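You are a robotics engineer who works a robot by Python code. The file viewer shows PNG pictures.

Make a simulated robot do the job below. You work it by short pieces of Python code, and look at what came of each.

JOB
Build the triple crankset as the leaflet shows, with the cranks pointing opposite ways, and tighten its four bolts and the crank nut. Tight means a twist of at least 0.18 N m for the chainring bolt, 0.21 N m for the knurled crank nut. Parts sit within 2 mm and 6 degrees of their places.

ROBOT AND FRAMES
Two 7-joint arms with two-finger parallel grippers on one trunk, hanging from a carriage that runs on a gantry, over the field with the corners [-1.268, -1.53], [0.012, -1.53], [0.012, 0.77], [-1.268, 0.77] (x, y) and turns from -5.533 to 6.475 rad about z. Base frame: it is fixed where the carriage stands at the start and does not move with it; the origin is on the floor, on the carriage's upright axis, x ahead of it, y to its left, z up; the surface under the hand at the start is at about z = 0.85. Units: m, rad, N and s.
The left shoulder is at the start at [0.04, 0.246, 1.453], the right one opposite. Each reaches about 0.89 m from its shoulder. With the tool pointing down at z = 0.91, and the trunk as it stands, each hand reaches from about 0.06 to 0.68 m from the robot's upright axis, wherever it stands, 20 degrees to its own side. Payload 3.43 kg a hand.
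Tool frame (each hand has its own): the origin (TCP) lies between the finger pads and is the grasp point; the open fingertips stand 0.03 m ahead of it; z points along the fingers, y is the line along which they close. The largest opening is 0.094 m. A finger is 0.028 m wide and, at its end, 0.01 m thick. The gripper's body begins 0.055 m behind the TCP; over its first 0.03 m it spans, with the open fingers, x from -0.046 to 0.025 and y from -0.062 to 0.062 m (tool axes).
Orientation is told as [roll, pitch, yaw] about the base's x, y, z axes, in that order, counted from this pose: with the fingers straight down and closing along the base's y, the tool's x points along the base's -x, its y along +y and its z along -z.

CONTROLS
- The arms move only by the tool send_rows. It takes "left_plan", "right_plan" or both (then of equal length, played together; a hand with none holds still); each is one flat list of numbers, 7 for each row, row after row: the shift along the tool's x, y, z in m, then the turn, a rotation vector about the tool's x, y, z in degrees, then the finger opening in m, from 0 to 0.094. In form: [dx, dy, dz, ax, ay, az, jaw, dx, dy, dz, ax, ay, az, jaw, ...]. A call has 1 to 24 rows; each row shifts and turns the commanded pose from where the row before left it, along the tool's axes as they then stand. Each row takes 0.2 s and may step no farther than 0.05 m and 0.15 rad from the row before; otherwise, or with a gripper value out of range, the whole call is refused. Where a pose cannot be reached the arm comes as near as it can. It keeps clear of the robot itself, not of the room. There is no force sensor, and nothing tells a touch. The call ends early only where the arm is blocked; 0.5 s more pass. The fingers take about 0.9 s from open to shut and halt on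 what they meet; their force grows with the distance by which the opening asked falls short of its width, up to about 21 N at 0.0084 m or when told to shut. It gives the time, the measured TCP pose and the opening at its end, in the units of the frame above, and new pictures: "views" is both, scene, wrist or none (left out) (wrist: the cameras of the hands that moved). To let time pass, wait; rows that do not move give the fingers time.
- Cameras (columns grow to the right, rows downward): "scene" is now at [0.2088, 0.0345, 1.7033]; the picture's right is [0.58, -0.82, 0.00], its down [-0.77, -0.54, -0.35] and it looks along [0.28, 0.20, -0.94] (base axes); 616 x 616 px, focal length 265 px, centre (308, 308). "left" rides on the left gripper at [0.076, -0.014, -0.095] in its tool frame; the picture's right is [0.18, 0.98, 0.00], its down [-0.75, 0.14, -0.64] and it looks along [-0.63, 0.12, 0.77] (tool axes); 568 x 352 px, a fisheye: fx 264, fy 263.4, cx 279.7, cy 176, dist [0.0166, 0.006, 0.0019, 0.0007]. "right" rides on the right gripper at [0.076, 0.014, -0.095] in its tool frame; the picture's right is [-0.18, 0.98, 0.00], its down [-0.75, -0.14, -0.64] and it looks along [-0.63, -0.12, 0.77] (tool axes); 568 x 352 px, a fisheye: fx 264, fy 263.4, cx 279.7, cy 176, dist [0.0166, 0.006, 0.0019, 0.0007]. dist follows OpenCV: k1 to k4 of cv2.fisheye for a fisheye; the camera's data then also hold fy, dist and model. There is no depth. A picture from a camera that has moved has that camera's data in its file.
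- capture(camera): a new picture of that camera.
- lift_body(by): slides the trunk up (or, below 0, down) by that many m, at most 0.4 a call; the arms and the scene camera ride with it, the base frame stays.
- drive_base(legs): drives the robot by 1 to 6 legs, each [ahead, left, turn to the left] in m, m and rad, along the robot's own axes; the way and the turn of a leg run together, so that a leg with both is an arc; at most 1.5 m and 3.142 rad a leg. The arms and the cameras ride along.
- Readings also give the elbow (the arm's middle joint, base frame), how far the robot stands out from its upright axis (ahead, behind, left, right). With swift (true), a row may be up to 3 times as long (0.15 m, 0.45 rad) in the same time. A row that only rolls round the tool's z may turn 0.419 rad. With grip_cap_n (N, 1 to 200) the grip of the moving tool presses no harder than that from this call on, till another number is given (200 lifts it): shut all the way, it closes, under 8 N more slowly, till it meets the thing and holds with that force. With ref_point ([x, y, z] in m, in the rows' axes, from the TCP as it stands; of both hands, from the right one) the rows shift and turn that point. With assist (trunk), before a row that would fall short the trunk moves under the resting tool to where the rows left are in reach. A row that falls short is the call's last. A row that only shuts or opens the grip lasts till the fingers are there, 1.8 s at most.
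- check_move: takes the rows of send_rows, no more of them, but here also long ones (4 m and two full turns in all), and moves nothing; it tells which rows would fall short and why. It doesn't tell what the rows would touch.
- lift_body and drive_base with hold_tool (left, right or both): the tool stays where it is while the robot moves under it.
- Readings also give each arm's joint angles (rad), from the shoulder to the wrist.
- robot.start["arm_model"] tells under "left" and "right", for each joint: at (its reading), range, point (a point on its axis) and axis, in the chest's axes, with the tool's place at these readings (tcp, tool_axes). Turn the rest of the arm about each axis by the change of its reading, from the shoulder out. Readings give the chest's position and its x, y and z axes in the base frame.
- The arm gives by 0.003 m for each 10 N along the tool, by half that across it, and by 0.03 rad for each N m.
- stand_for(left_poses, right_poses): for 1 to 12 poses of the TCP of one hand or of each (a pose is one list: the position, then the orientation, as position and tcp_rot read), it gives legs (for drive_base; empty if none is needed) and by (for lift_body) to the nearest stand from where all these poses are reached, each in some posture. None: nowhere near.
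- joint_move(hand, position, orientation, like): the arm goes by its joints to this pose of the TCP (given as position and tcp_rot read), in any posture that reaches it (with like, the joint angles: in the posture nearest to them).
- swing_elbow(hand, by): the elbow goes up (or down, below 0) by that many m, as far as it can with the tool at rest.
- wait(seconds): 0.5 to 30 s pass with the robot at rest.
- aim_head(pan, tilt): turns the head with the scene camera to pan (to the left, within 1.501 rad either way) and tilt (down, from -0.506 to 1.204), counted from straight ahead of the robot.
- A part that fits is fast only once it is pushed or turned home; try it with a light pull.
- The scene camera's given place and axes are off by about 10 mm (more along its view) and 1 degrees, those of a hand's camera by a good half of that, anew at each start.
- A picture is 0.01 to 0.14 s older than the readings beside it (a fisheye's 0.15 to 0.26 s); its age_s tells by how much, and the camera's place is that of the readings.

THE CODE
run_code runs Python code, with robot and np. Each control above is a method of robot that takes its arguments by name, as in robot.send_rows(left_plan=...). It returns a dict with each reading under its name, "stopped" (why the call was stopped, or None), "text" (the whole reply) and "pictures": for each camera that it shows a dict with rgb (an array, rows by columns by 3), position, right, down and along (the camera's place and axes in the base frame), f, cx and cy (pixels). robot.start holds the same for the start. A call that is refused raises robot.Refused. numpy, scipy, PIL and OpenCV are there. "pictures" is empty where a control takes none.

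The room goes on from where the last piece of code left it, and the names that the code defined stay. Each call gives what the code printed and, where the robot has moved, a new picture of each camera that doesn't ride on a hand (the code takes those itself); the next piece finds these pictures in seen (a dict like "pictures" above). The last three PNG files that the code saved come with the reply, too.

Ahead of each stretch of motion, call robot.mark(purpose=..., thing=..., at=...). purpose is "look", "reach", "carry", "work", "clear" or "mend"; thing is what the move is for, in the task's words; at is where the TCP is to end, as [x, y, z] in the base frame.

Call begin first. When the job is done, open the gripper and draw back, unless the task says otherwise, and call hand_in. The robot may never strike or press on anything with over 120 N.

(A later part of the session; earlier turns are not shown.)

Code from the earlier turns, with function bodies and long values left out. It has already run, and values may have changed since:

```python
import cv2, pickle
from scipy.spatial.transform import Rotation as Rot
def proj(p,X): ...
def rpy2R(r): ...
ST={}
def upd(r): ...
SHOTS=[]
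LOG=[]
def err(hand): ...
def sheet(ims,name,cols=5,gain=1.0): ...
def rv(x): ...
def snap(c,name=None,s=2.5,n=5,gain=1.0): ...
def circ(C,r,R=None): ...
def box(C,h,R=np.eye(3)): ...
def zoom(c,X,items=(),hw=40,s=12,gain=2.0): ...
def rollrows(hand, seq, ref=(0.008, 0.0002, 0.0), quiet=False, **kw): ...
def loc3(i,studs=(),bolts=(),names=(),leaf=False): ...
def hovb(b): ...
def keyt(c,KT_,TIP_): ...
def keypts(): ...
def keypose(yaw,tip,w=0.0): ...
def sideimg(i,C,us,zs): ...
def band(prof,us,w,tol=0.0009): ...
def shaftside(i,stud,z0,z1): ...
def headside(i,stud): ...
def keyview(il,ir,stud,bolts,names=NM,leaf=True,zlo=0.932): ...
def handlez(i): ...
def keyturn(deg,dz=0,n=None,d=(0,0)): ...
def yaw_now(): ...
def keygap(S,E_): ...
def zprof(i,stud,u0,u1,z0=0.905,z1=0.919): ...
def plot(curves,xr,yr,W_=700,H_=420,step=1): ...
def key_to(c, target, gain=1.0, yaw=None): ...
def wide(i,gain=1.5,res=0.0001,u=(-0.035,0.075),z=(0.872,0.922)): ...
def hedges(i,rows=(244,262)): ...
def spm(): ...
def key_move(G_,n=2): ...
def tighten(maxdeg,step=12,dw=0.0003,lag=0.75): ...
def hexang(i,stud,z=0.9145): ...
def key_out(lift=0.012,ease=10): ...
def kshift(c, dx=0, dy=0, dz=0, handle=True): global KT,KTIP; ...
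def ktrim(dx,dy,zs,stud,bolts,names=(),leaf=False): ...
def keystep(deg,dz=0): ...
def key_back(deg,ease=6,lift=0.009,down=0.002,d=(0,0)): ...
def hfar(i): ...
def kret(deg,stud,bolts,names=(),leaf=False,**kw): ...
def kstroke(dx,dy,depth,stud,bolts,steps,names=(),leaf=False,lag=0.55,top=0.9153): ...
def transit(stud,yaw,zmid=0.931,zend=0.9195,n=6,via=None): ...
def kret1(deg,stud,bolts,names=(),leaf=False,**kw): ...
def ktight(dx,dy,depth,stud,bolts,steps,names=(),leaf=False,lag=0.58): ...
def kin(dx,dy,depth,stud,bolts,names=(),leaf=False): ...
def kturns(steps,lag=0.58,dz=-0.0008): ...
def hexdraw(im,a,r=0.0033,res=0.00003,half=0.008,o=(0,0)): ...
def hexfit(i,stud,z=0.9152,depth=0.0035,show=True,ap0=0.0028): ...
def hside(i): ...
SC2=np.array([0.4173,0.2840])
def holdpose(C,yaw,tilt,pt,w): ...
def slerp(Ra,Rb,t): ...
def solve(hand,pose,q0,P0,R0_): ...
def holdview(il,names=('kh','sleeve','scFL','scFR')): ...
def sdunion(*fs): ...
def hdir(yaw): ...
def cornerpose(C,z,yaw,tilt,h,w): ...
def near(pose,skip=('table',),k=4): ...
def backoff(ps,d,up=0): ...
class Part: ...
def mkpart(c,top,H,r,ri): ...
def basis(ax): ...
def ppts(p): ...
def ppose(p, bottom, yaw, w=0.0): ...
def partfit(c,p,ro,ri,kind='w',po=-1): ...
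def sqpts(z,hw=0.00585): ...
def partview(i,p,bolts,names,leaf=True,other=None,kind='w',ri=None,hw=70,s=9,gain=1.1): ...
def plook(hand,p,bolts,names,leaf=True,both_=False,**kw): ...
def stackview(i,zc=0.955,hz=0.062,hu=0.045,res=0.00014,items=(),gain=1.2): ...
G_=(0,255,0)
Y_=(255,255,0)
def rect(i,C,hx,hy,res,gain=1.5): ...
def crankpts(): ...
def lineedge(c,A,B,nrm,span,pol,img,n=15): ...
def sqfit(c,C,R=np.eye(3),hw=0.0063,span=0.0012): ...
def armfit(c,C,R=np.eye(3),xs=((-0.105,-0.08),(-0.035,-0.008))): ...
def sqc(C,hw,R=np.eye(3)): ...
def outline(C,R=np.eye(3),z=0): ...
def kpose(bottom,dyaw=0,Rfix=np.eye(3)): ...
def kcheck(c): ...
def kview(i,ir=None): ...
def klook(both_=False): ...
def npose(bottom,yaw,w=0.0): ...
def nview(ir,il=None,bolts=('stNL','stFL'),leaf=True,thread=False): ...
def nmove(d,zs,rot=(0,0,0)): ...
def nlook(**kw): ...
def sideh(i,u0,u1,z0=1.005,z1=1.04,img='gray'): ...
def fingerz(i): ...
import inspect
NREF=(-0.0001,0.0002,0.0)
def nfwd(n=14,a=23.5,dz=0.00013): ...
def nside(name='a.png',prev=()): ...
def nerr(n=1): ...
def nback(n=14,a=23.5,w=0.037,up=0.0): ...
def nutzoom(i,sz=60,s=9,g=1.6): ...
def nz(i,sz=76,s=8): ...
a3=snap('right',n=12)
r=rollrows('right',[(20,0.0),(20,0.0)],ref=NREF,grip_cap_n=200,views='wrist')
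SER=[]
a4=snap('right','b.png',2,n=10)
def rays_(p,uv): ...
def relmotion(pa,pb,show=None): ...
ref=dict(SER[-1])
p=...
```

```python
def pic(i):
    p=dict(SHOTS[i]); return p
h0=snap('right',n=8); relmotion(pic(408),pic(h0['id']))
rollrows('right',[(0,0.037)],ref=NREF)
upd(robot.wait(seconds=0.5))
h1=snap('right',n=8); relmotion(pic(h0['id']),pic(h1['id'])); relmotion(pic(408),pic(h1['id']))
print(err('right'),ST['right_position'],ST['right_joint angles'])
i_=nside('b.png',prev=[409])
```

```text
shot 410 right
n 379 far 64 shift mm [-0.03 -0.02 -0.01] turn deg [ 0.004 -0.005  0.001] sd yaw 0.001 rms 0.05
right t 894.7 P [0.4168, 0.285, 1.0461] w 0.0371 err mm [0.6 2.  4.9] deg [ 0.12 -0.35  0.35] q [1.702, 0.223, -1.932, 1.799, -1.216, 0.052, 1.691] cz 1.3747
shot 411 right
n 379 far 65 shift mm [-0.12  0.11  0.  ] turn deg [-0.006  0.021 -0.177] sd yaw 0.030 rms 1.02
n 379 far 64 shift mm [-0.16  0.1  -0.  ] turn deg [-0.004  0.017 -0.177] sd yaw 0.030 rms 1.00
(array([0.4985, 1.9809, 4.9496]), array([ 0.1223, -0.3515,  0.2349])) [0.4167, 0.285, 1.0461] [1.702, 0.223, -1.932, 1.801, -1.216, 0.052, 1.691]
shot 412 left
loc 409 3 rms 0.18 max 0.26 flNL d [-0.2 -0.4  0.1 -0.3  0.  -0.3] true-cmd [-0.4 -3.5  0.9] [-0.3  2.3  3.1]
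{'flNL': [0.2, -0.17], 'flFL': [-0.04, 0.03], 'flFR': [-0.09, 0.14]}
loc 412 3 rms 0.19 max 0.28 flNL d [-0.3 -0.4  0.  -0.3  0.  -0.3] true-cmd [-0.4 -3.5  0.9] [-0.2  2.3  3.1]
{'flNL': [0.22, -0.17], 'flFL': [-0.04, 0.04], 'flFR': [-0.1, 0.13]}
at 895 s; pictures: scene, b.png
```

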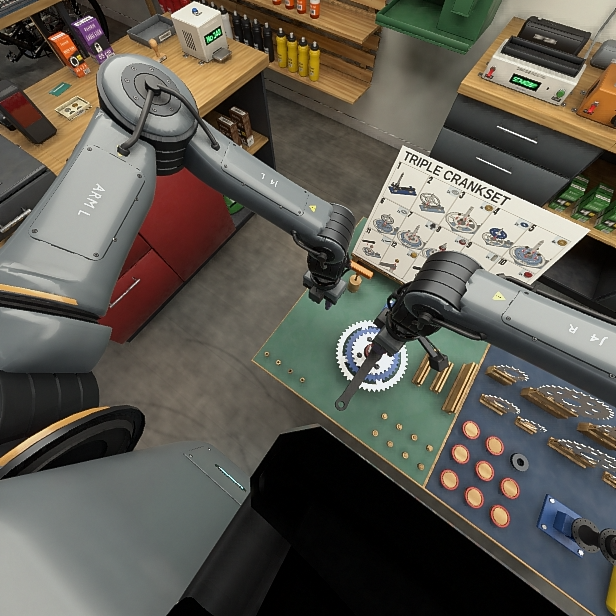

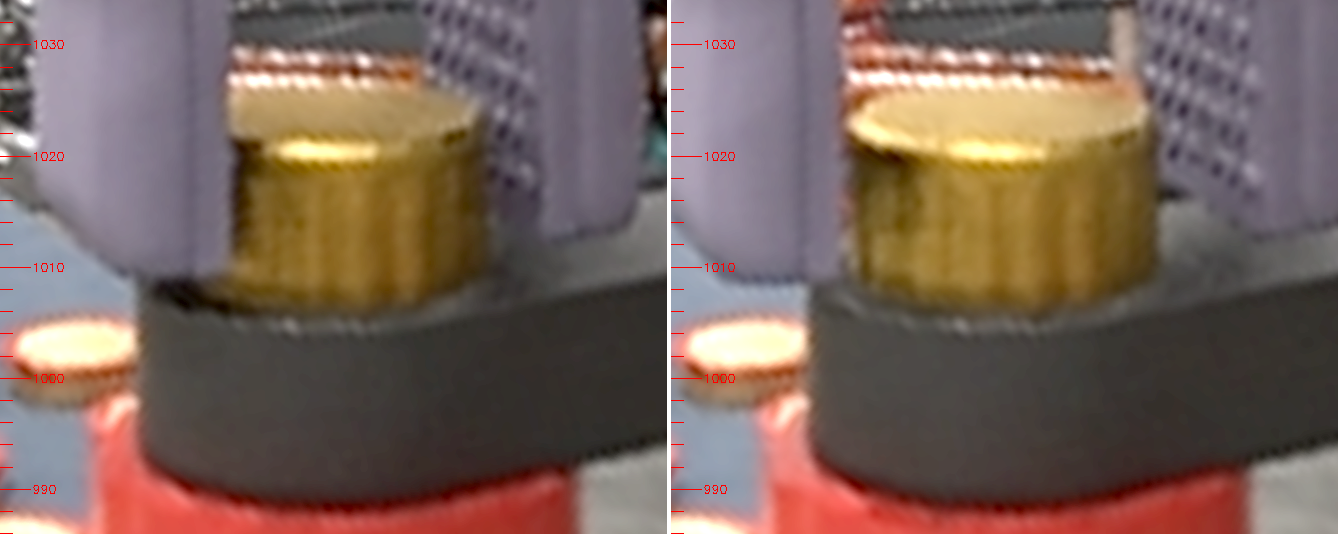

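```python
print(len(LOG))
rows=[]
for st,cm in LOG:
    c=cm['right']; e=(np.array(st['right_position'])-c['P'])*1000; a=np.degrees(Rot.from_matrix(rpy2R(st['right_tcp_rot'])@c['R'].T).as_rotvec())
    rows.append(np.r_[st['time'],e,a,st['right_width']*1000,c['w']*1000,c['P'][2],st['right_joint angles'][6]])
rows=np.array(rows); np.set_printoptions(linewidth=200,suppress=True)
sel=rows[(rows[:,0]>380)&(rows[:,8]<1)]
for r_ in sel: print(' '.join('%7.2f'%x for x in r_[:9]),'%.4f %.2f'%(r_[9],r_[10]))
```

```text
410
 776.50    0.83    3.21    5.72    0.20   -0.37    0.12   24.80    0.00 0.8864 -1.33
 778.30    1.56    3.19    6.61    0.16   -0.30   -0.02   24.80    0.00 0.9670 -1.25
 781.00    0.81    1.38    2.96    0.25   -0.34    0.23   24.80    0.00 1.0625 -1.67
 782.60    1.01    1.38    3.06    0.25   -0.34    0.23   24.80    0.00 1.0625 -1.67
 783.70    1.01    1.28    3.06    0.25   -0.34    0.23   24.80    0.00 1.0625 -1.67
 784.50    1.01    1.38    3.06    0.25   -0.34    0.23   24.80    0.00 1.0625 -1.67
 785.80    1.11    1.38    3.16    0.25   -0.34    0.23   24.80    0.00 1.0625 -1.67
 787.50    1.01    1.38    3.06    0.25   -0.34    0.23   24.80    0.00 1.0625 -1.67
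 789.40    1.21    1.18    3.26    0.25   -0.34    0.23   24.80    0.00 1.0625 -1.66
 790.70    1.01    1.38    3.06    0.25   -0.34    0.23   24.80    0.00 1.0625 -1.66
 794.10    1.01    2.38    2.56    0.25   -0.34    0.23   24.80    0.00 1.0675 -1.38
 796.10    1.01    1.88    1.16    0.25   -0.34    0.23   24.80    0.00 1.0505 -1.43
 797.90   -0.04    2.98    2.36    0.25   -0.34    0.23   24.80    0.00 1.0440 -1.45
 798.80    2.16    2.78    2.06    0.33   -0.33    0.15   24.80    0.00 1.0360 -1.47
 800.10    1.26    2.83    1.46    0.16   -0.50    0.09   24.80    0.00 1.0290 -1.49
 801.70    1.46    2.83    1.36    0.43   -0.49    0.08   24.80    0.00 0.9980 -1.58
 803.30    1.92    2.95    4.65    0.55   -0.40    0.30   24.80    0.00 0.9675 -1.65
 812.10    2.35    3.91    0.30    0.28    0.06    0.19   27.10    0.00 0.8816 -2.58
 813.50    2.05    3.81    0.30    0.28    0.06    0.19   27.10    0.00 0.8816 -2.58
 814.20    0.85    2.71    0.80    0.28    0.06    0.19   27.10    0.00 0.8816 -2.58
 815.50    1.15    2.81    0.80    0.28    0.06    0.19   27.10    0.00 0.8816 -2.58
 816.30    1.25    3.11    0.80    0.28    0.06    0.19   27.10    0.00 0.8816 -2.58
 817.70    1.25    3.11    0.80    0.28    0.06    0.19   27.10    0.00 0.8816 -2.58
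 820.70    0.70    1.40   -0.70    0.28    0.06    0.19   27.10    0.00 1.0300 -2.73
 822.70    0.70    1.40   -0.80    0.28    0.06    0.19   27.10    0.00 1.0300 -2.73
 823.90    0.70    1.40   -0.80    0.28    0.06    0.19   27.10    0.00 1.0300 -2.73
 825.30    0.50    1.30   -0.80    0.28    0.06    0.19   27.10    0.00 1.0300 -2.73
 829.30    0.60    1.40   -0.90    0.28    0.06    0.19   27.10    0.00 1.0300 -2.73
 830.90    0.60    1.40   -0.80    0.28    0.06    0.19   27.10    0.00 1.0300 -2.73
 831.90    0.50    1.40   -0.80    0.28    0.06    0.19   27.10    0.00 1.0300 -2.73
 833.10    0.60    1.50   -0.80    0.28    0.06    0.19   27.10    0.00 1.0300 -2.73
 834.70    0.60    1.40   -0.80    0.28    0.06    0.19   27.10    0.00 1.0300 -2.73
 835.80    0.50    1.40   -0.80    0.28    0.06    0.19   27.10    0.00 1.0300 -2.73
 837.10    0.70    1.40   -0.80    0.28    0.06    0.19   27.10    0.00 1.0300 -2.73
 841.10    0.46    3.01    3.37    0.41   -0.47    0.05   27.10    0.00 1.0793 -2.81
 842.50    0.53    2.97    1.97    0.24   -0.39    0.05   27.10    0.00 1.0533 -2.82
 843.60    1.18    1.22    1.37    0.24   -0.39    0.05   27.10    0.00 1.0511 -2.82
 845.00    0.53    0.52    2.97    0.21   -0.50    0.05   27.10    0.00 1.0466 -2.82
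 846.30    1.83    1.72    3.07    0.29   -0.40    0.04   27.10    0.00 1.0441 -2.82
 847.40    1.83    1.72    4.57    0.24   -0.39    0.05   27.10    0.00 1.0426 -2.82
 849.70    0.99    2.95    2.76    0.17   -0.40    0.28   27.10    0.00 1.0422 -0.02
 852.20    2.22    1.88    2.74    0.00   -0.42    0.16   27.10    0.00 1.0418 2.83
 857.20    0.83    1.52    3.64    0.25   -0.33    0.39   27.20    0.00 1.0418 -2.71
 860.50    0.72    1.28    1.85    0.18   -0.19    0.39   27.20    0.00 1.0409 2.85
 865.30    1.03    0.32    2.55    0.18   -0.38    0.10   27.20    0.00 1.0421 -2.69
 867.60    0.87    1.79    2.51    0.10   -0.52    0.11   27.00    0.00 1.0413 0.81
 869.50    1.52    2.08    2.55    0.04   -0.35    0.10   27.00    0.00 1.0409 2.84
 874.50    2.63    2.52    2.25    0.00   -0.39    0.22   27.00    0.00 1.0421 -2.69
 876.80    1.97    2.03    2.33    0.24   -0.26    0.04   27.00    0.00 1.0416 -0.40
 878.50    0.36    1.98    1.65    0.31   -0.43    0.24   27.00    0.00 1.0412 1.21
 880.20    1.02    2.08    1.59    0.23   -0.17    0.04   27.00    0.00 1.0410 2.84
 885.20    0.43    2.12    0.89    0.14   -0.30    0.22   27.00    0.00 1.0415 -2.70
 886.60    1.54    2.60    0.93    0.09   -0.29    0.02   27.00    0.00 1.0413 -1.18
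 888.10    0.49    0.95    1.85    0.29   -0.34    0.45   27.10    0.00 1.0412 -0.01
 889.30    1.31    0.91    1.15    0.14   -0.50    0.38   27.10    0.00 1.0412 0.40
 890.70   -0.03    2.99    1.05    0.19   -0.20    0.20   27.30    0.00 1.0411 0.81
 891.70   -0.24    3.43    1.25    0.46   -0.28    0.63   27.40    0.00 1.0411 1.00
 893.00    0.50    1.98    4.95    0.13   -0.29    0.58   26.80    0.00 1.0412 1.69
at 895 s; pictures: none, as the robot has not moved
```

```python
rows=[]
for st,cm in LOG:
    c=cm['left']; e=(np.array(st['left_position'])-c['P'])*1000; a=np.degrees(Rot.from_matrix(rpy2R(st['left_tcp_rot'])@c['R'].T).as_rotvec())
    rows.append(np.r_[st['time'],e,a,st['left_width']*1000,c['w']*1000,c['P'][2],st['left_joint angles'][6]])
rows=np.array(rows)
sel=rows[(rows[:,0]>420)&(rows[:,0]<740)]
for r_ in sel: print(' '.join('%6.1f'%x for x in r_[:4]),' '.join('%5.2f'%x for x in r_[4:7]),'%5.1f %5.1f %.4f %.2f'%tuple(r_[7:]))
```

```text
05  0.07  17.5   0.0 1.0416 1.28
 571.1    2.4   -1.1    2.0 -0.05  0.28  0.09  17.6   0.0 1.0416 1.06
 572.7    0.4   -0.5   -0.5 -0.00 -0.05  0.06  17.6   0.0 1.0416 0.85
 573.5    0.2    0.1   -0.4 -0.25  0.04 -0.01  17.6   0.0 1.0416 0.64
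 574.3    0.4    0.0   -0.4 -0.16  0.07  0.29  17.6   0.0 1.0416 0.45
 575.2    1.4    0.0   -0.6 -0.10 -0.01  0.55  18.3   0.0 1.0416 0.25
 576.3    1.4   -0.1   -0.6  0.03  0.11  0.17  17.7   0.0 1.0416 0.24
 577.1    1.9    0.1   -0.6 -0.19  0.10  0.43  17.7   0.0 1.0416 0.14
 577.7    1.6   -0.4   -1.5 -0.04  0.32  0.38  17.7   0.0 1.0416 0.04
 578.2    1.4   -0.1   -1.5 -0.17  0.20  0.68  17.4   0.0 1.0416 -0.04
 578.9   -0.9    0.3    0.3 -0.10 -0.13  0.59  17.8   0.0 1.0416 -0.14
 579.5   -0.3   -0.0    0.2  0.09  0.13  0.54  17.8   0.0 1.0416 -0.23
 582.5    0.9   -0.6    0.4  0.24  0.22  0.21  17.5   0.0 1.0524 0.32
 583.8   -0.5    0.5    0.6  0.24  0.22  0.21  17.5   0.0 1.0479 0.30
 585.4    1.3    0.0    0.7  0.30  0.24  0.20  17.5   0.0 1.0419 0.30
 587.3    0.1    0.1    0.5  0.18  0.08 -0.22  17.5   0.0 1.0411 -0.35
 588.6   -0.5   -0.5    1.0  0.32 -0.03  0.02  17.5   0.0 1.0411 -0.91
 589.5    2.4   -0.5    1.5  0.01  0.27 -0.15  17.5   0.0 1.0411 -1.30
 590.5    0.6    0.4    0.9 -0.44  0.21 -0.23  17.5   0.0 1.0411 -1.66
 594.4   -0.3    0.1   -0.3  0.47  0.05  0.24  17.5   0.0 1.0481 0.24
 595.9    2.3    0.2    0.4  0.29  0.06  0.10  17.5   0.0 1.0415 0.24
 597.8    1.7   -0.3    0.7  0.43  0.34  0.10  17.5   0.0 1.0407 -0.44
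 599.1    0.0   -1.0    1.1  0.42 -0.03 -0.06  17.5   0.0 1.0407 -1.03
 600.5    0.4   -0.3    0.9 -0.03 -0.18 -0.19  17.5   0.0 1.0407 -1.65
 604.6    0.7   -0.3    0.7  0.29  0.06  0.10  17.5   0.0 1.0477 0.27
 606.1    0.3    0.8    1.8  0.30  0.24  0.14  17.5   0.0 1.0407 0.26
 608.1    2.2   -0.7    2.5  0.28  0.41  0.02  17.5   0.0 1.0399 -0.42
 609.4    1.0    0.6    2.4 -0.13  0.11 -0.10  17.5   0.0 1.0399 -1.04
 610.6    0.8   -0.5    1.4  0.15 -0.01 -0.05  17.5   0.0 1.0399 -1.35
 611.5    1.5   -0.4    1.3 -0.14  0.21  0.11  17.5   0.0 1.0399 -1.65
 615.3    0.9    1.0   -0.3  0.22  0.10  0.28  17.5   0.0 1.0469 0.26
 616.8    1.5   -0.1    0.9  0.24  0.22 -0.02  17.5   0.0 1.0405 0.25
 618.3    0.6    0.0    0.8  0.29  0.34  0.12  17.5   0.0 1.0397 -0.17
 619.2   -0.2    0.7    1.5  0.35  0.06  0.03  17.5   0.0 1.0397 -0.43
 619.9    0.5    0.8    1.5  0.35  0.27  0.47  17.5   0.0 1.0397 -0.68
 620.8    0.7    1.2    1.4  0.11  0.32  0.03  17.5   0.0 1.0397 -0.89
 621.6    1.6    0.3    1.6  0.30  0.45  0.28  17.5   0.0 1.0397 -1.07
 622.3    1.2    0.0    1.8  0.28  0.30  0.15  17.5   0.0 1.0397 -1.28
 623.1    1.2    0.1    1.8  0.18  0.30  0.09  17.5   0.0 1.0397 -1.45
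 623.8    0.1   -0.4    1.6  0.28  0.01  0.27  17.5   0.0 1.0397 -1.64
 627.9    1.6    0.1   -1.0  0.20  0.16 -0.17  17.5   0.0 1.0467 0.29
 629.2    0.8   -0.5    0.4  0.27  0.30 -0.02  17.5   0.0 1.0405 0.29
 630.8    0.8   -0.3    1.4  0.04  0.20  0.46  17.5   0.0 1.0397 -0.11
 631.5    1.5   -0.2   -0.5  0.16  0.22  0.47  17.5   0.0 1.0397 -0.33
 632.3    0.8    0.8    0.9 -0.05  0.00  0.40  17.5   0.0 1.0397 -0.53
 633.0    1.0    1.1    0.9 -0.01 -0.11  0.31  17.5   0.0 1.0397 -0.73
 633.7    1.0    0.5    0.6 -0.02  0.10  0.51  17.6   0.0 1.0397 -0.93
 634.4    1.0   -0.7    0.7  0.28  0.18  0.73  17.6   0.0 1.0397 -1.12
 637.5    1.8    0.6    0.8  0.28  0.25  0.19  17.5   0.0 1.0603 -0.08
 640.8    1.6   -0.3    0.8  0.17  0.16  0.18  17.5   0.0 1.0496 1.62
 642.2    1.7    0.1    1.9  0.06  0.15  0.01  17.5   0.0 1.0406 1.61
 644.5    1.2   -0.8    1.5  0.18  0.27  0.20  17.5   0.0 1.0398 0.58
 646.3    2.7   -0.8    1.6  0.23  0.58 -0.02  17.5   0.0 1.0398 -0.34
 650.3    1.3    0.5    0.7  0.07 -0.01  0.05  17.5   0.0 1.0468 1.82
 651.7    1.5    0.2    1.3 -0.07  0.07 -0.03  17.5   0.0 1.0403 1.80
 654.2    1.5   -0.4    2.3  0.08  0.37  0.10  17.5   0.0 1.0395 0.68
 656.1    2.4   -0.2    1.2  0.10  0.20 -0.08  17.5   0.0 1.0395 -0.33
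 660.1    1.5   -0.5    0.7 -0.07  0.30  0.15  17.5   0.0 1.0465 1.82
 661.6    1.1    1.0    1.9  0.16  0.31  0.05  17.5   0.0 1.0403 1.81
 663.7    2.5   -0.8    0.3  0.20  0.17  0.08  17.5   0.0 1.0395 0.90
 665.1    2.1   -0.9    1.7 -0.07  0.21  0.26  17.5   0.0 1.0395 0.19
 666.5    1.6   -1.0   -0.1  0.15 -0.18  0.17  17.5   0.0 1.0395 -0.32
 670.4    2.5   -0.9   -0.1  0.18  0.02  0.45  17.5   0.0 1.0465 1.83
 671.8    1.3    0.2    2.3  0.23  0.27  0.17  17.5   0.0 1.0403 1.82
 673.4    3.3   -0.1    4.8  0.19  0.40  0.20  17.5   0.0 1.0395 1.34
 674.2    2.2   -0.6    3.3 -0.01  0.48  0.30  17.5   0.0 1.0395 1.04
 674.9    2.1    0.4    1.6 -0.02  0.14  0.18  17.5   0.0 1.0395 0.74
 675.8    1.8    0.5    1.7 -0.08  0.21  0.35  17.5   0.0 1.0395 0.45
 676.6    1.4    0.8    1.7 -0.09  0.03  0.27  17.5   0.0 1.0395 0.19
 677.4    3.1    0.0    1.6  0.17  0.56  0.28  17.5   0.0 1.0395 -0.08
 678.2    3.1   -0.2    1.3  0.14  0.67  0.41  17.5   0.0 1.0395 -0.32
 680.9    3.1   -0.2   -0.5  0.39  0.02 -0.01  17.5   0.0 1.0465 0.86
 682.6    4.7   -0.7    4.8  0.16  0.20  0.22  17.5   0.0 1.0395 0.86
 683.8    2.7   -1.5    1.1  0.16  0.20  0.22  17.5   0.0 1.0450 0.87
 685.0    3.1   -0.2    2.5  0.16  0.20  0.22  17.5   0.0 1.0426 0.86
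 686.4    3.2   -0.3    1.7  0.25  0.13  0.22  17.5   0.0 1.0384 0.86
 687.9    2.5   -0.8    3.2  0.26 -0.05  1.09  17.5   0.0 1.0376 0.50
 688.6    2.7   -0.9    3.1  0.19  0.05  0.62  17.5   0.0 1.0376 0.27
 689.4    3.4   -0.9    2.3 -0.00  0.45  0.71  17.5   0.0 1.0376 0.05
 691.8    1.5   -2.1   -1.0  0.05 -0.05  0.03  17.5   0.0 1.0483 0.12
 693.1    4.0   -0.5   -0.2  0.05 -0.05  0.03  17.5   0.0 1.0455 0.11
 694.0    2.9   -0.2    0.4  0.03  0.00  0.03  17.5   0.0 1.0448 0.11
 695.3    3.2   -0.2    4.2  0.14  0.03  0.01  17.5   0.0 1.0406 0.11
 696.5    3.8   -0.2    4.2  0.01  0.17  0.18  17.5   0.0 1.0406 -0.02
 697.3    4.2   -1.1    3.4  0.26  0.01  0.28  17.5   0.0 1.0406 -0.29
 698.1    4.0   -1.5    4.2  0.23 -0.12  0.26  17.5   0.0 1.0406 -0.55
 698.8    3.6   -0.9    3.7 -0.05 -0.43  0.13  17.5   0.0 1.0406 -0.80
 700.3    3.2   -0.3    3.6  0.18 -0.02  0.13  17.5   0.0 1.0406 -1.16
 701.6    5.3   -1.5    3.6  0.50  0.10  0.23  17.5   0.0 1.0406 -1.78
 703.0    2.2   -0.6    1.3  0.09  0.12  0.15  17.5   0.0 1.0556 -1.77
 706.7    3.5   -2.4   -0.4  0.06  0.27  0.22  17.5   0.0 1.0451 -0.28
 707.5    2.9   -2.7   -0.2  0.06  0.27  0.22  17.5   0.0 1.0449 -0.28
 708.6    4.0   -1.0   -1.0  0.16  0.15  0.19  17.5   0.0 1.0462 -0.28
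 709.9    4.1   -1.4    3.8  0.30  0.42  0.17  17.5   0.0 1.0408 -0.29
 711.6    3.3   -0.7   -1.4  0.27  0.37  0.38  17.5   0.0 1.0463 -0.59
 712.5    4.3   -1.4    0.0  0.17  0.54  0.64  17.5   0.0 1.0466 -0.59
 713.9    4.9   -1.8   -0.3  0.30  0.04  0.46  17.5   0.0 1.0412 -0.59
 715.8    3.6   -2.2    0.8  0.20 -0.19 -0.02  17.5   0.0 1.0404 -1.17
 717.3    4.9   -1.5    0.7 -0.01  0.38  0.37  17.5   0.0 1.0404 -1.77
 721.2    3.1   -1.5   -0.9  0.21  0.18  0.62  17.5   0.0 1.0474 0.14
 722.1    3.1   -1.7   -0.1  0.21  0.18  0.33  17.5   0.0 1.0457 0.14
 723.0    3.4   -0.9    0.0  0.21  0.18  0.33  17.5   0.0 1.0455 0.13
 724.4    3.5   -0.3    0.6  0.31  0.22  0.31  17.5   0.0 1.0403 0.13
 726.4    4.4   -1.2    0.7  0.36  0.44  0.16  17.5   0.0 1.0395 -0.67
 727.7    4.4   -1.5    1.4  0.14  0.30  0.30  17.5   0.0 1.0395 -1.26
 729.0    3.4   -1.6    0.6 -0.08  0.35  0.18  17.5   0.0 1.0395 -1.77
 732.9    4.4   -1.4    0.8  0.31  0.22  0.42  17.5   0.0 1.0457 0.12
 733.7    3.3   -2.2    0.1  0.33  0.17  0.25  17.5   0.0 1.0447 0.12
 734.6    3.2   -1.9    0.6  0.33  0.17  0.25  17.5   0.0 1.0449 0.12
 736.0    3.6   -2.8    0.2  0.33  0.17  0.25  17.5   0.0 1.0404 0.12
 737.5    3.9   -2.1    1.0 -0.06  0.23  0.01  17.5   0.0 1.0396 -0.29
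 738.2    3.2   -2.0    1.2 -0.14  0.17  0.36  17.5   0.0 1.0396 -0.55
 738.9    3.2   -1.6    1.2 -0.25  0.27  0.49  17.5   0.0 1.0396 -0.79
 739.7    3.7   -1.9    0.9 -0.08  0.31  0.47  17.5   0.0 1.0396 -1.03
at 895 s; pictures: none, as the robot has not moved
```

```python
sel=rows[((rows[:,0]>420)&(rows[:,0]<571))|((rows[:,0]>739)&(rows[:,0]<760))]
for r_ in sel: print(' '.join('%5.1f'%x for x in r_[:4]),' '.join('%5.2f'%x for x in r_[4:7]),'%4.1f %3.0f %.4f %.2f'%tuple(r_[7:]))
```

```text
423.3   2.7  -1.0  -0.4  0.23  0.24 -0.07  9.0   0 0.9416 -2.90
427.6   2.5  -1.0   1.8  0.43  0.36  0.10  8.6   0 0.9414 -2.90
432.6   3.4   2.4   0.9  0.11 -0.13  0.29 15.7  16 0.9015 -1.37
434.1   2.5  -0.3   0.1  0.13  0.11  0.18 15.7  16 0.8945 -1.38
436.0   2.8  -0.5   0.7  0.13  0.11  0.18  9.1   0 0.8912 -1.38
440.0   4.3  -1.3   1.2  0.18  0.10  0.14  9.1   0 0.9767 0.69
443.5   6.4  -0.8  -1.1  0.06 -0.00  0.22  9.1   0 0.9533 2.81
444.7   4.5  -0.1   0.1  0.13  0.22  0.16  9.1   0 0.9503 2.81
446.1   4.0  -0.5   1.2  0.24  0.21  0.16  9.1   0 0.9437 2.81
448.4   4.0  -0.9   0.8  0.18 -0.17  0.11  9.1   0 0.9437 1.52
453.2   3.8   0.7  -0.6  0.12 -0.17  0.11  8.3   0 0.9439 1.52
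458.3   5.2   0.9  -0.5  0.40  0.13 -0.06  8.9   0 0.9437 1.53
463.0   5.0   1.2  -0.3  0.42 -0.44 -0.01  8.8   0 0.9435 1.52
465.5   3.6  -0.5  -1.6  0.00  0.06  0.50 15.9  16 0.9432 2.81
468.6   5.3   0.1  -1.6  0.12 -0.28 -0.06  8.3   0 0.9440 1.52
473.5   5.4  -0.1  -1.5  0.34  0.07 -0.01  9.1   0 0.9438 1.52
478.4   4.3  -1.1  -1.3  0.29 -0.05  0.22  8.4   0 0.9436 1.53
483.3   5.4  -1.4  -0.5  0.17  0.06  0.11  8.6   0 0.9434 1.51
488.2   5.0  -0.7  -0.8  0.52 -0.04 -0.06  8.9   0 0.9432 1.51
492.8   5.0  -1.0  -1.0  0.29 -0.22 -0.12  8.6   0 0.9430 1.50
497.6   5.2  -1.7   1.1  0.57  0.02 -0.18  8.0   0 0.9428 1.51
502.4   5.0  -0.6  -0.8 -0.17 -0.12  0.11  9.2   0 0.9426 1.51
507.4   5.6  -0.5   0.5  0.24 -0.34  0.11  8.6   0 0.9424 1.50
511.2   2.1  -2.7   0.9  0.32  0.17  0.07 29.6  30 0.9832 1.00
513.2   1.4  -3.2   1.0  0.20  0.11  0.20 17.8   0 0.9835 0.99
516.9   4.6  -1.7  -4.0  0.37  0.08  0.19 17.8   0 1.0555 1.75
518.3   3.9  -1.3  -1.1  0.41  0.15  0.18 17.8   0 1.0485 1.74
519.5   4.1  -0.8   0.1  0.41  0.15  0.18 17.8   0 1.0425 1.74
520.5   3.3  -1.6   1.1  0.41  0.15  0.18 17.8   0 1.0399 1.74
521.9   2.3  -1.3   1.8  0.18 -0.35  0.24 17.8   0 1.0391 1.48
522.6   3.6  -1.5   0.5  0.23  0.05  0.21 17.8   0 1.0391 1.22
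523.4   4.6  -2.4   1.4  0.53 -0.08  0.06 17.8   0 1.0391 0.96
524.6   4.2  -2.0   1.3  0.37 -0.24  0.18 17.8   0 1.0391 0.71
525.3   5.3  -2.7   1.0  0.37  0.15  0.41 17.8   0 1.0391 0.47
526.0   5.3  -1.9   1.0  0.00  0.26  0.11 17.8   0 1.0391 0.23
526.9   3.8  -2.1   0.8  0.06  0.14 -0.02 17.8   0 1.0391 -0.04
527.8   3.7  -1.9   0.8  0.10 -0.06 -0.04 17.8   0 1.0391 -0.33
532.0   1.9  -2.6  -1.1  0.04  0.19  0.31 17.8   0 1.0466 1.75
533.1   0.9  -2.5  -1.5 -0.01 -0.06  0.01 17.8   0 1.0466 1.74
534.7   0.6  -2.3   0.3 -0.43  0.18 -0.05 17.8   0 1.0421 1.72
535.8   2.1  -1.0   0.3  0.22  0.41 -0.00 17.8   0 1.0397 1.72
536.5   2.1  -0.7  -0.3  0.20  0.57  0.35 17.8   0 1.0397 1.45
537.4   1.5  -0.8  -0.3  0.24  0.34  0.14 17.8   0 1.0397 1.20
538.2   2.6  -1.2   1.4 -0.13  0.40  0.09 17.8   0 1.0397 0.93
539.1   2.3  -1.1   1.3 -0.06  0.22  0.28 17.8   0 1.0397 0.68
540.1   2.4  -0.1   1.3 -0.38  0.21  0.27 17.8   0 1.0397 0.42
540.9   2.6  -1.3   0.2 -0.09  0.12  0.17 17.8   0 1.0397 0.17
541.7   2.3  -0.8   0.2 -0.28 -0.09 -0.10 17.8   0 1.0397 -0.05
542.8   2.2  -1.6  -0.0 -0.20  0.14 -0.12 17.8   0 1.0397 -0.29
543.2   2.3  -1.8  -0.0 -0.10  0.24  0.52 17.8   0 1.0397 -0.33
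547.4   2.0  -0.7  -1.5  0.20  0.05  0.28 17.5   0 1.0477 1.71
548.4   1.9  -1.1  -1.0  0.36  0.15 -0.06 17.5   0 1.0477 1.70
549.5   2.3  -1.7  -0.8  0.36  0.15 -0.06 17.5   0 1.0465 1.70
551.2   1.2  -1.5   1.6  0.60 -0.14  0.12 17.5   0 1.0423 1.70
552.1   1.3   0.1   0.1  0.50  0.07  0.14 17.5   0 1.0411 1.70
552.8   1.1   0.3  -0.2  0.39 -0.04  0.28 17.5   0 1.0411 1.48
553.7   0.4  -0.7   1.8 -0.05  0.14 -0.02 17.5   0 1.0411 1.26
554.5   0.6  -0.7   1.4  0.14  0.08  0.07 17.5   0 1.0411 1.05
555.4   1.2  -1.0   1.4  0.22  0.14  0.07 17.5   0 1.0411 0.85
556.1   0.6  -0.5   1.4  0.03 -0.10  0.15 17.5   0 1.0411 0.65
556.8   1.2  -0.5   1.4  0.06  0.25  0.30 17.5   0 1.0411 0.44
557.5   1.2  -0.1   1.3  0.02  0.15  0.35 17.5   0 1.0411 0.24
558.3   0.9   0.0   1.3 -0.16 -0.00  0.19 17.5   0 1.0411 0.05
559.1   1.9  -0.4   0.5  0.20  0.23  0.42 17.5   0 1.0411 -0.14
559.9   1.9  -0.2   0.4  0.03  0.25  0.38 17.5   0 1.0411 -0.32
564.5   2.3  -1.1   0.5  0.16 -0.00  0.20 17.5   0 1.0481 1.73
565.9   0.4  -1.3   0.9  0.10 -0.07  0.03 17.5   0 1.0487 1.72
567.4   1.1   0.4   1.9 -0.08 -0.06  0.07 17.5   0 1.0416 1.72
568.2   1.0   0.4   1.9 -0.08 -0.06  0.07 17.5   0 1.0416 1.72
569.6   1.1   0.8   2.0 -0.32 -0.06  0.04 17.5   0 1.0416 1.49
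570.3   1.0  -0.3   2.4  0.07 -0.05  0.07 17.5   0 1.0416 1.28
739.7   3.7  -1.9   0.9 -0.08  0.31  0.47 17.5   0 1.0396 -1.03
740.6   3.2  -1.5   2.0  0.04  0.04  0.45 17.5   0 1.0396 -1.27
741.3   3.8  -1.7   1.2 -0.29  0.36  0.73 17.5   0 1.0396 -1.53
741.9   3.6  -1.7   1.2 -0.25  0.29  1.13 17.5   0 1.0396 -1.64
742.6   3.6  -1.8   1.1 -0.15  0.31  0.52 17.5   0 1.0396 -1.78
743.7   3.6  -1.6   1.1 -0.12  0.42  0.54 17.8   0 1.0396 -1.78
744.7   3.4  -1.4   1.1 -0.26  0.48  1.09 17.7   0 1.0396 -1.81
748.1   4.8  -3.1  -0.2  0.00  0.21  0.43 17.3   0 1.0458 -0.84
749.1   3.7  -1.4   0.7 -0.04  0.25  0.33 17.3   0 1.0448 -0.84
750.5   4.2  -1.7   0.5 -0.04  0.25  0.44 17.8   0 1.0392 -0.84
751.9   4.9  -1.8   1.1  0.06  0.45  1.11 17.8   0 1.0387 -1.12
753.3   3.3  -3.2   1.5 -0.10  0.29  1.13 17.8   0 1.0387 -1.28
754.0   2.0  -1.9   0.4 -0.09  0.24  1.43 17.8   0 1.0387 -1.43
754.7   2.2  -1.5   0.4 -0.15  0.32  1.06 17.9   0 1.0387 -1.59
759.5   1.2  -1.5   0.3 -0.01  0.19  0.21 17.8   0 1.0478 -2.03
at 895 s; pictures: none, as the robot has not moved
```

```python
c=loc3(411,[],['stNR','stFR'],(),True); print(c['P'],'tips z',(c['P']+c['R']@[0,0,0.03]))
loc3(412,[],['stNL','stFL','stFR'],(),False)
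w=SHOTS[411]['w']
it=[(circ(np.r_[SC2,1.0222],0.0133),G_),(circ(np.r_[SC2,1.009],0.014),Y_),(circ(np.r_[SC2,1.009],0.017),(255,0,255))]+[(X,(0,255,255)) for sg in (1,-1) for X in box(c['P']+c['R']@[0,sg*(w/2+0.00525),0.015],np.array([0.014,0.00525,0.015]),c['R'])]
sheet([stackview(412,1.022,0.04,0.045,0.0001,items=it,gain=1.8),stackview(412,1.022,0.04,0.045,0.0001,gain=1.8)],'a.png',2)
sheet([zoom(c,np.r_[SC2,1.02],it,150,4,1.6),zoom(c,np.r_[SC2,1.02],[],150,4,1.6)],'b.png',2)
```

```text
loc 411 17 rms 0.15 max 0.46 L55 d [ 0.5 -0.6 -1.3  0.2  1.6  0.2] true-cmd [1.4 1.5 2.9] [ 2.1 -4.5  4.5]
{'flNR': [-0.11, -0.25], 'flFR': [-0.03, 0.18]}
[0.4176 0.2845 1.0441] tips z [0.4175 0.2845 1.0141]
loc 412 3 rms 0.19 max 0.28 flNL d [-0.3 -0.4  0.  -0.3  0.  -0.3] true-cmd [-0.4 -3.5  0.9] [-0.2  2.3  3.1]
{'flNL': [0.22, -0.17], 'flFL': [-0.04, 0.04], 'flFR': [-0.1, 0.13]}
at 895 s; pictures: a.png, b.png
```

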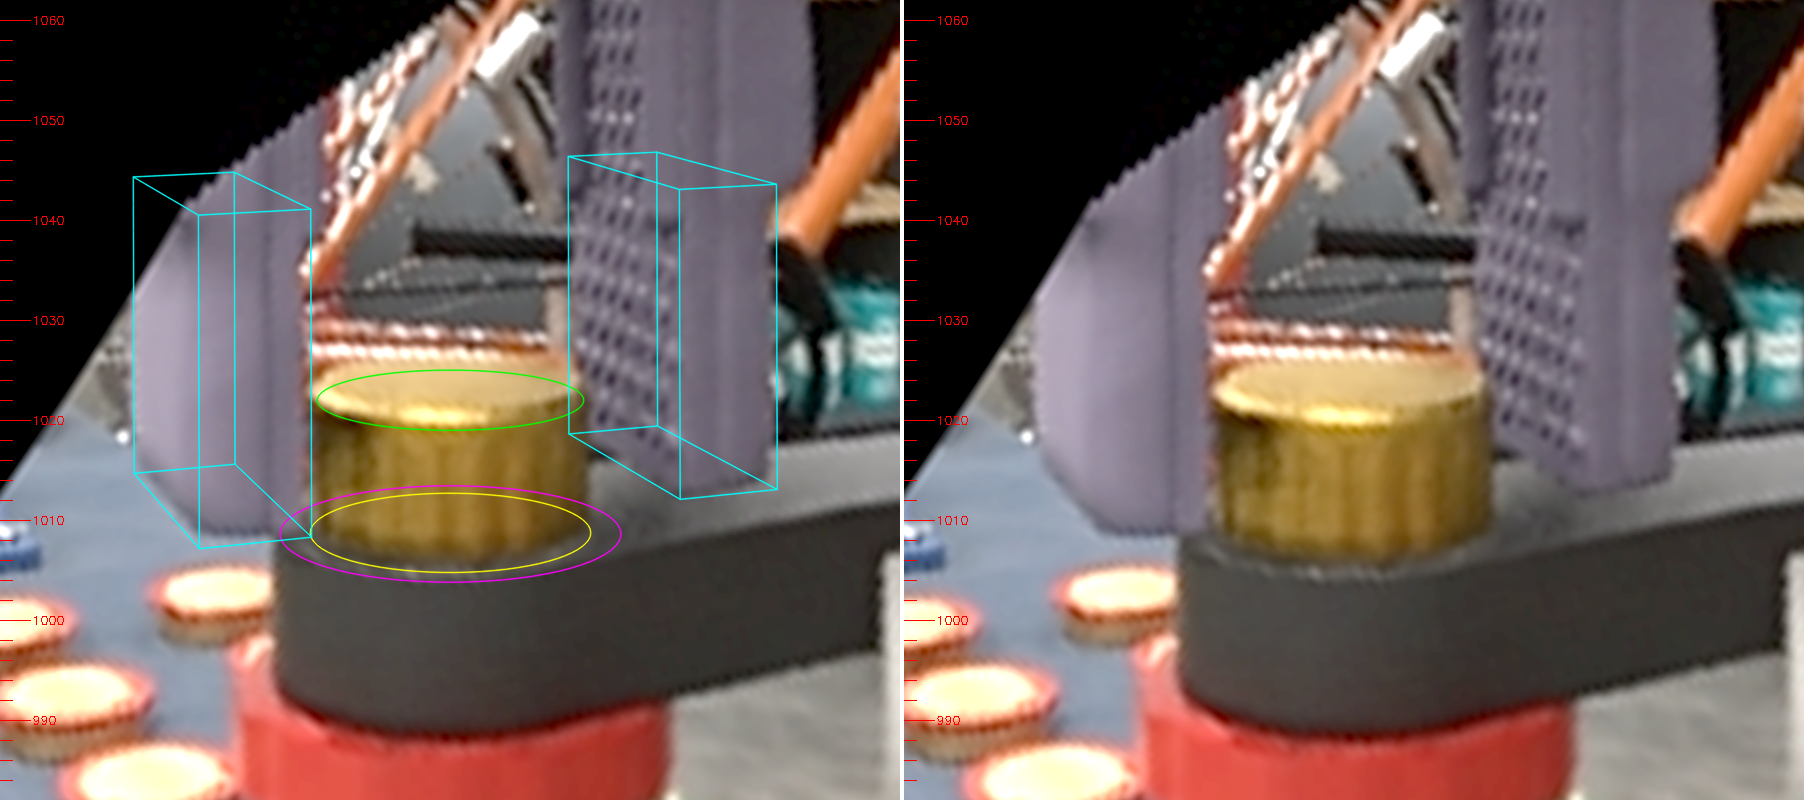

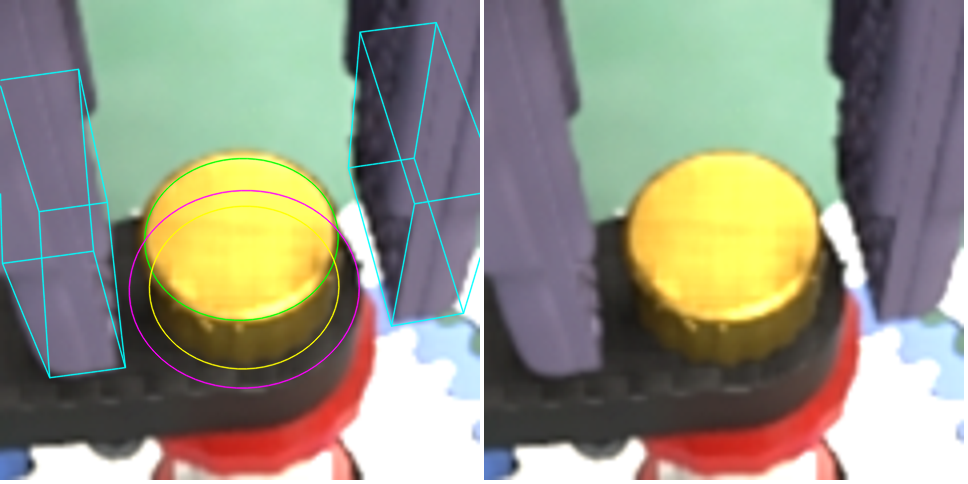

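```python
robot.mark(purpose='work',thing='knurled crank nut',at=[0.4176,0.2845,1.041])
rollrows('right',[(0,0.037,(0,0,-0.0016)),(0,0.037,(0,0,-0.0016)),(0,0.0)],ref=NREF)
upd(robot.wait(seconds=0.5)); g0=snap('right',n=8); l0=snap('left'); print(err('right'),ST['right_width'],ST['right_joint angles'])
relmotion(pic(411),pic(g0['id']))
rollrows('right',[(1.0,0.0),(1.0,0.0)],ref=NREF)
G=[]
for k in range(3):
    g=snap('right',n=6); G.append(g['id']); print(ST['time'],err('right')[1],ST['right_joint angles'][6]); relmotion(pic(g0['id']),pic(g['id']))
    if k<2: upd(robot.wait(seconds=0.5))
nside('b.png',prev=[412,l0['id']])
```

```text
right t 896.5 P [0.417, 0.2847, 1.0392] w 0.027 err mm [0.8 1.7 1.2] deg [ 0.12 -0.35  0.35] q [1.696, 0.223, -1.936, 1.796, -1.213, 0.047, 1.689] cz 1.3747
shot 413 right
shot 414 left
(array([0.6985, 1.6809, 1.2496]), array([ 0.1227, -0.3514,  0.3495])) 0.0265 [1.696, 0.223, -1.936, 1.796, -1.213, 0.047, 1.689]
n 383 far 65 shift mm [ 1.35  0.87 -1.48] turn deg [-0.233  0.343 -0.008] sd yaw 0.033 rms 1.01
right t 897.6 P [0.4169, 0.2848, 1.0392] w 0.027 err mm [0.7 1.8 1.2] deg [ 0.24 -0.37  0.97] q [1.693, 0.223, -1.932, 1.796, -1.216, 0.044, 1.71] cz 1.3747
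shot 415 right
897.6 [ 0.2394 -0.3709  0.974 ] 1.71
n 371 far 57 shift mm [-0.55  0.2   0.  ] turn deg [-0.003  0.022 -0.487] sd yaw 0.025 rms 0.69
shot 416 right
898.1 [ 0.1436 -0.2401  0.6878] 1.716
n 369 far 57 shift mm [-1.87  0.63  0.14] turn deg [ 0.011  0.058 -1.501] sd yaw 0.040 rms 0.85
shot 417 right
898.6 [ 0.2748 -0.1457  0.5158] 1.717
n 367 far 55 shift mm [-2.03  0.56  0.13] turn deg [ 0.034  0.105 -1.649] sd yaw 0.049 rms 0.88
shot 418 left
loc 412 3 rms 0.19 max 0.28 flNL d [-0.3 -0.4  0.  -0.3  0.  -0.3] true-cmd [-0.4 -3.5  0.9] [-0.2  2.3  3.1]
{'flNL': [0.22, -0.17], 'flFL': [-0.04, 0.04], 'flFR': [-0.1, 0.13]}
loc 414 3 rms 0.17 max 0.22 flNL d [-0.2 -0.4  0.1 -0.3 -0.  -0.4] true-cmd [-0.3 -3.5  1. ] [-0.3  2.2  3. ]
{'flNL': [0.15, -0.16], 'flFL': [-0.0, 0.02], 'flFR': [-0.1, 0.16]}
loc 418 3 rms 0.16 max 0.20 flNL d [-0.2 -0.4  0.1 -0.3  0.  -0.3] true-cmd [-0.3 -3.5  1. ] [-0.3  2.3  3.1]
{'flNL': [0.15, -0.13], 'flFL': [-0.01, 0.0], 'flFR': [-0.11, 0.16]}
at 899 s; pictures: scene
```

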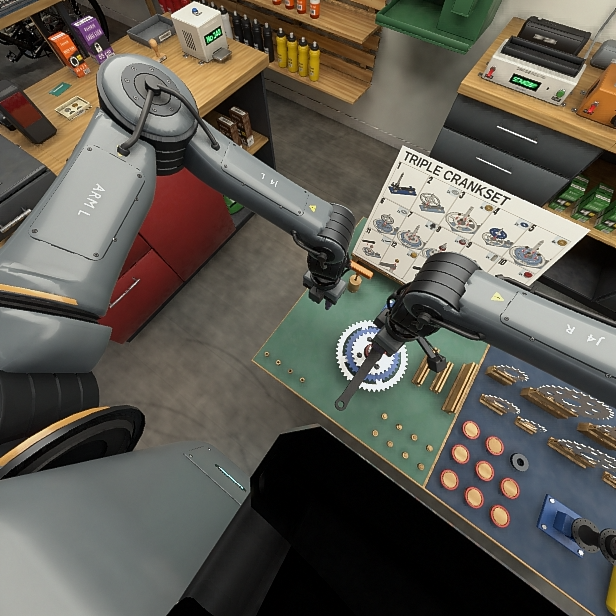

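```python
rollrows('right',[(2.0,0.0)]*5,ref=NREF)
upd(robot.wait(seconds=0.5)); g1=snap('right',n=8); print(ST['time'],err('right')[1],ST['right_joint angles'][6]); l1=snap('left',n=8)
sheet([nz(413),nz(417),nz(g1['id'])],'a.png',3)
ims=[]
for i in (412,414,418,l1['id']):
    loc3(i,[],['stNL','stFL','stFR'],(),False); ims.append(stackview(i,1.014,0.014,0.024,0.00005,gain=1.8))
sheet(ims,'b.png',2)
```

```text
right t 900.1 P [0.417, 0.2846, 1.0392] w 0.0271 err mm [0.8 1.6 1.2] deg [-0.05 -0.18  0.43] q [1.672, 0.227, -1.908, 1.789, -1.244, 0.035, 1.885] cz 1.3747
shot 419 right
900.6 [-0.047  -0.1817  0.203 ] 1.887
shot 420 left
loc 412 3 rms 0.19 max 0.28 flNL d [-0.3 -0.4  0.  -0.3  0.  -0.3] true-cmd [-0.4 -3.5  0.9] [-0.2  2.3  3.1]
{'flNL': [0.22, -0.17], 'flFL': [-0.04, 0.04], 'flFR': [-0.1, 0.13]}
loc 414 3 rms 0.17 max 0.22 flNL d [-0.2 -0.4  0.1 -0.3 -0.  -0.4] true-cmd [-0.3 -3.5  1. ] [-0.3  2.2  3. ]
{'flNL': [0.15, -0.16], 'flFL': [-0.0, 0.02], 'flFR': [-0.1, 0.16]}
loc 418 3 rms 0.16 max 0.20 flNL d [-0.2 -0.4  0.1 -0.3  0.  -0.3] true-cmd [-0.3 -3.5  1. ] [-0.3  2.3  3.1]
{'flNL': [0.15, -0.13], 'flFL': [-0.01, 0.0], 'flFR': [-0.11, 0.16]}
loc 420 3 rms 0.18 max 0.26 flNL d [-0.2 -0.4  0.  -0.2 -0.  -0.3] true-cmd [-0.4 -3.5  0.9] [-0.2  2.3  3.1]
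{'flNL': [0.19, -0.19], 'flFL': [-0.03, 0.04], 'flFR': [-0.09, 0.13]}
at 901 s; pictures: scene, a.png, b.png
```

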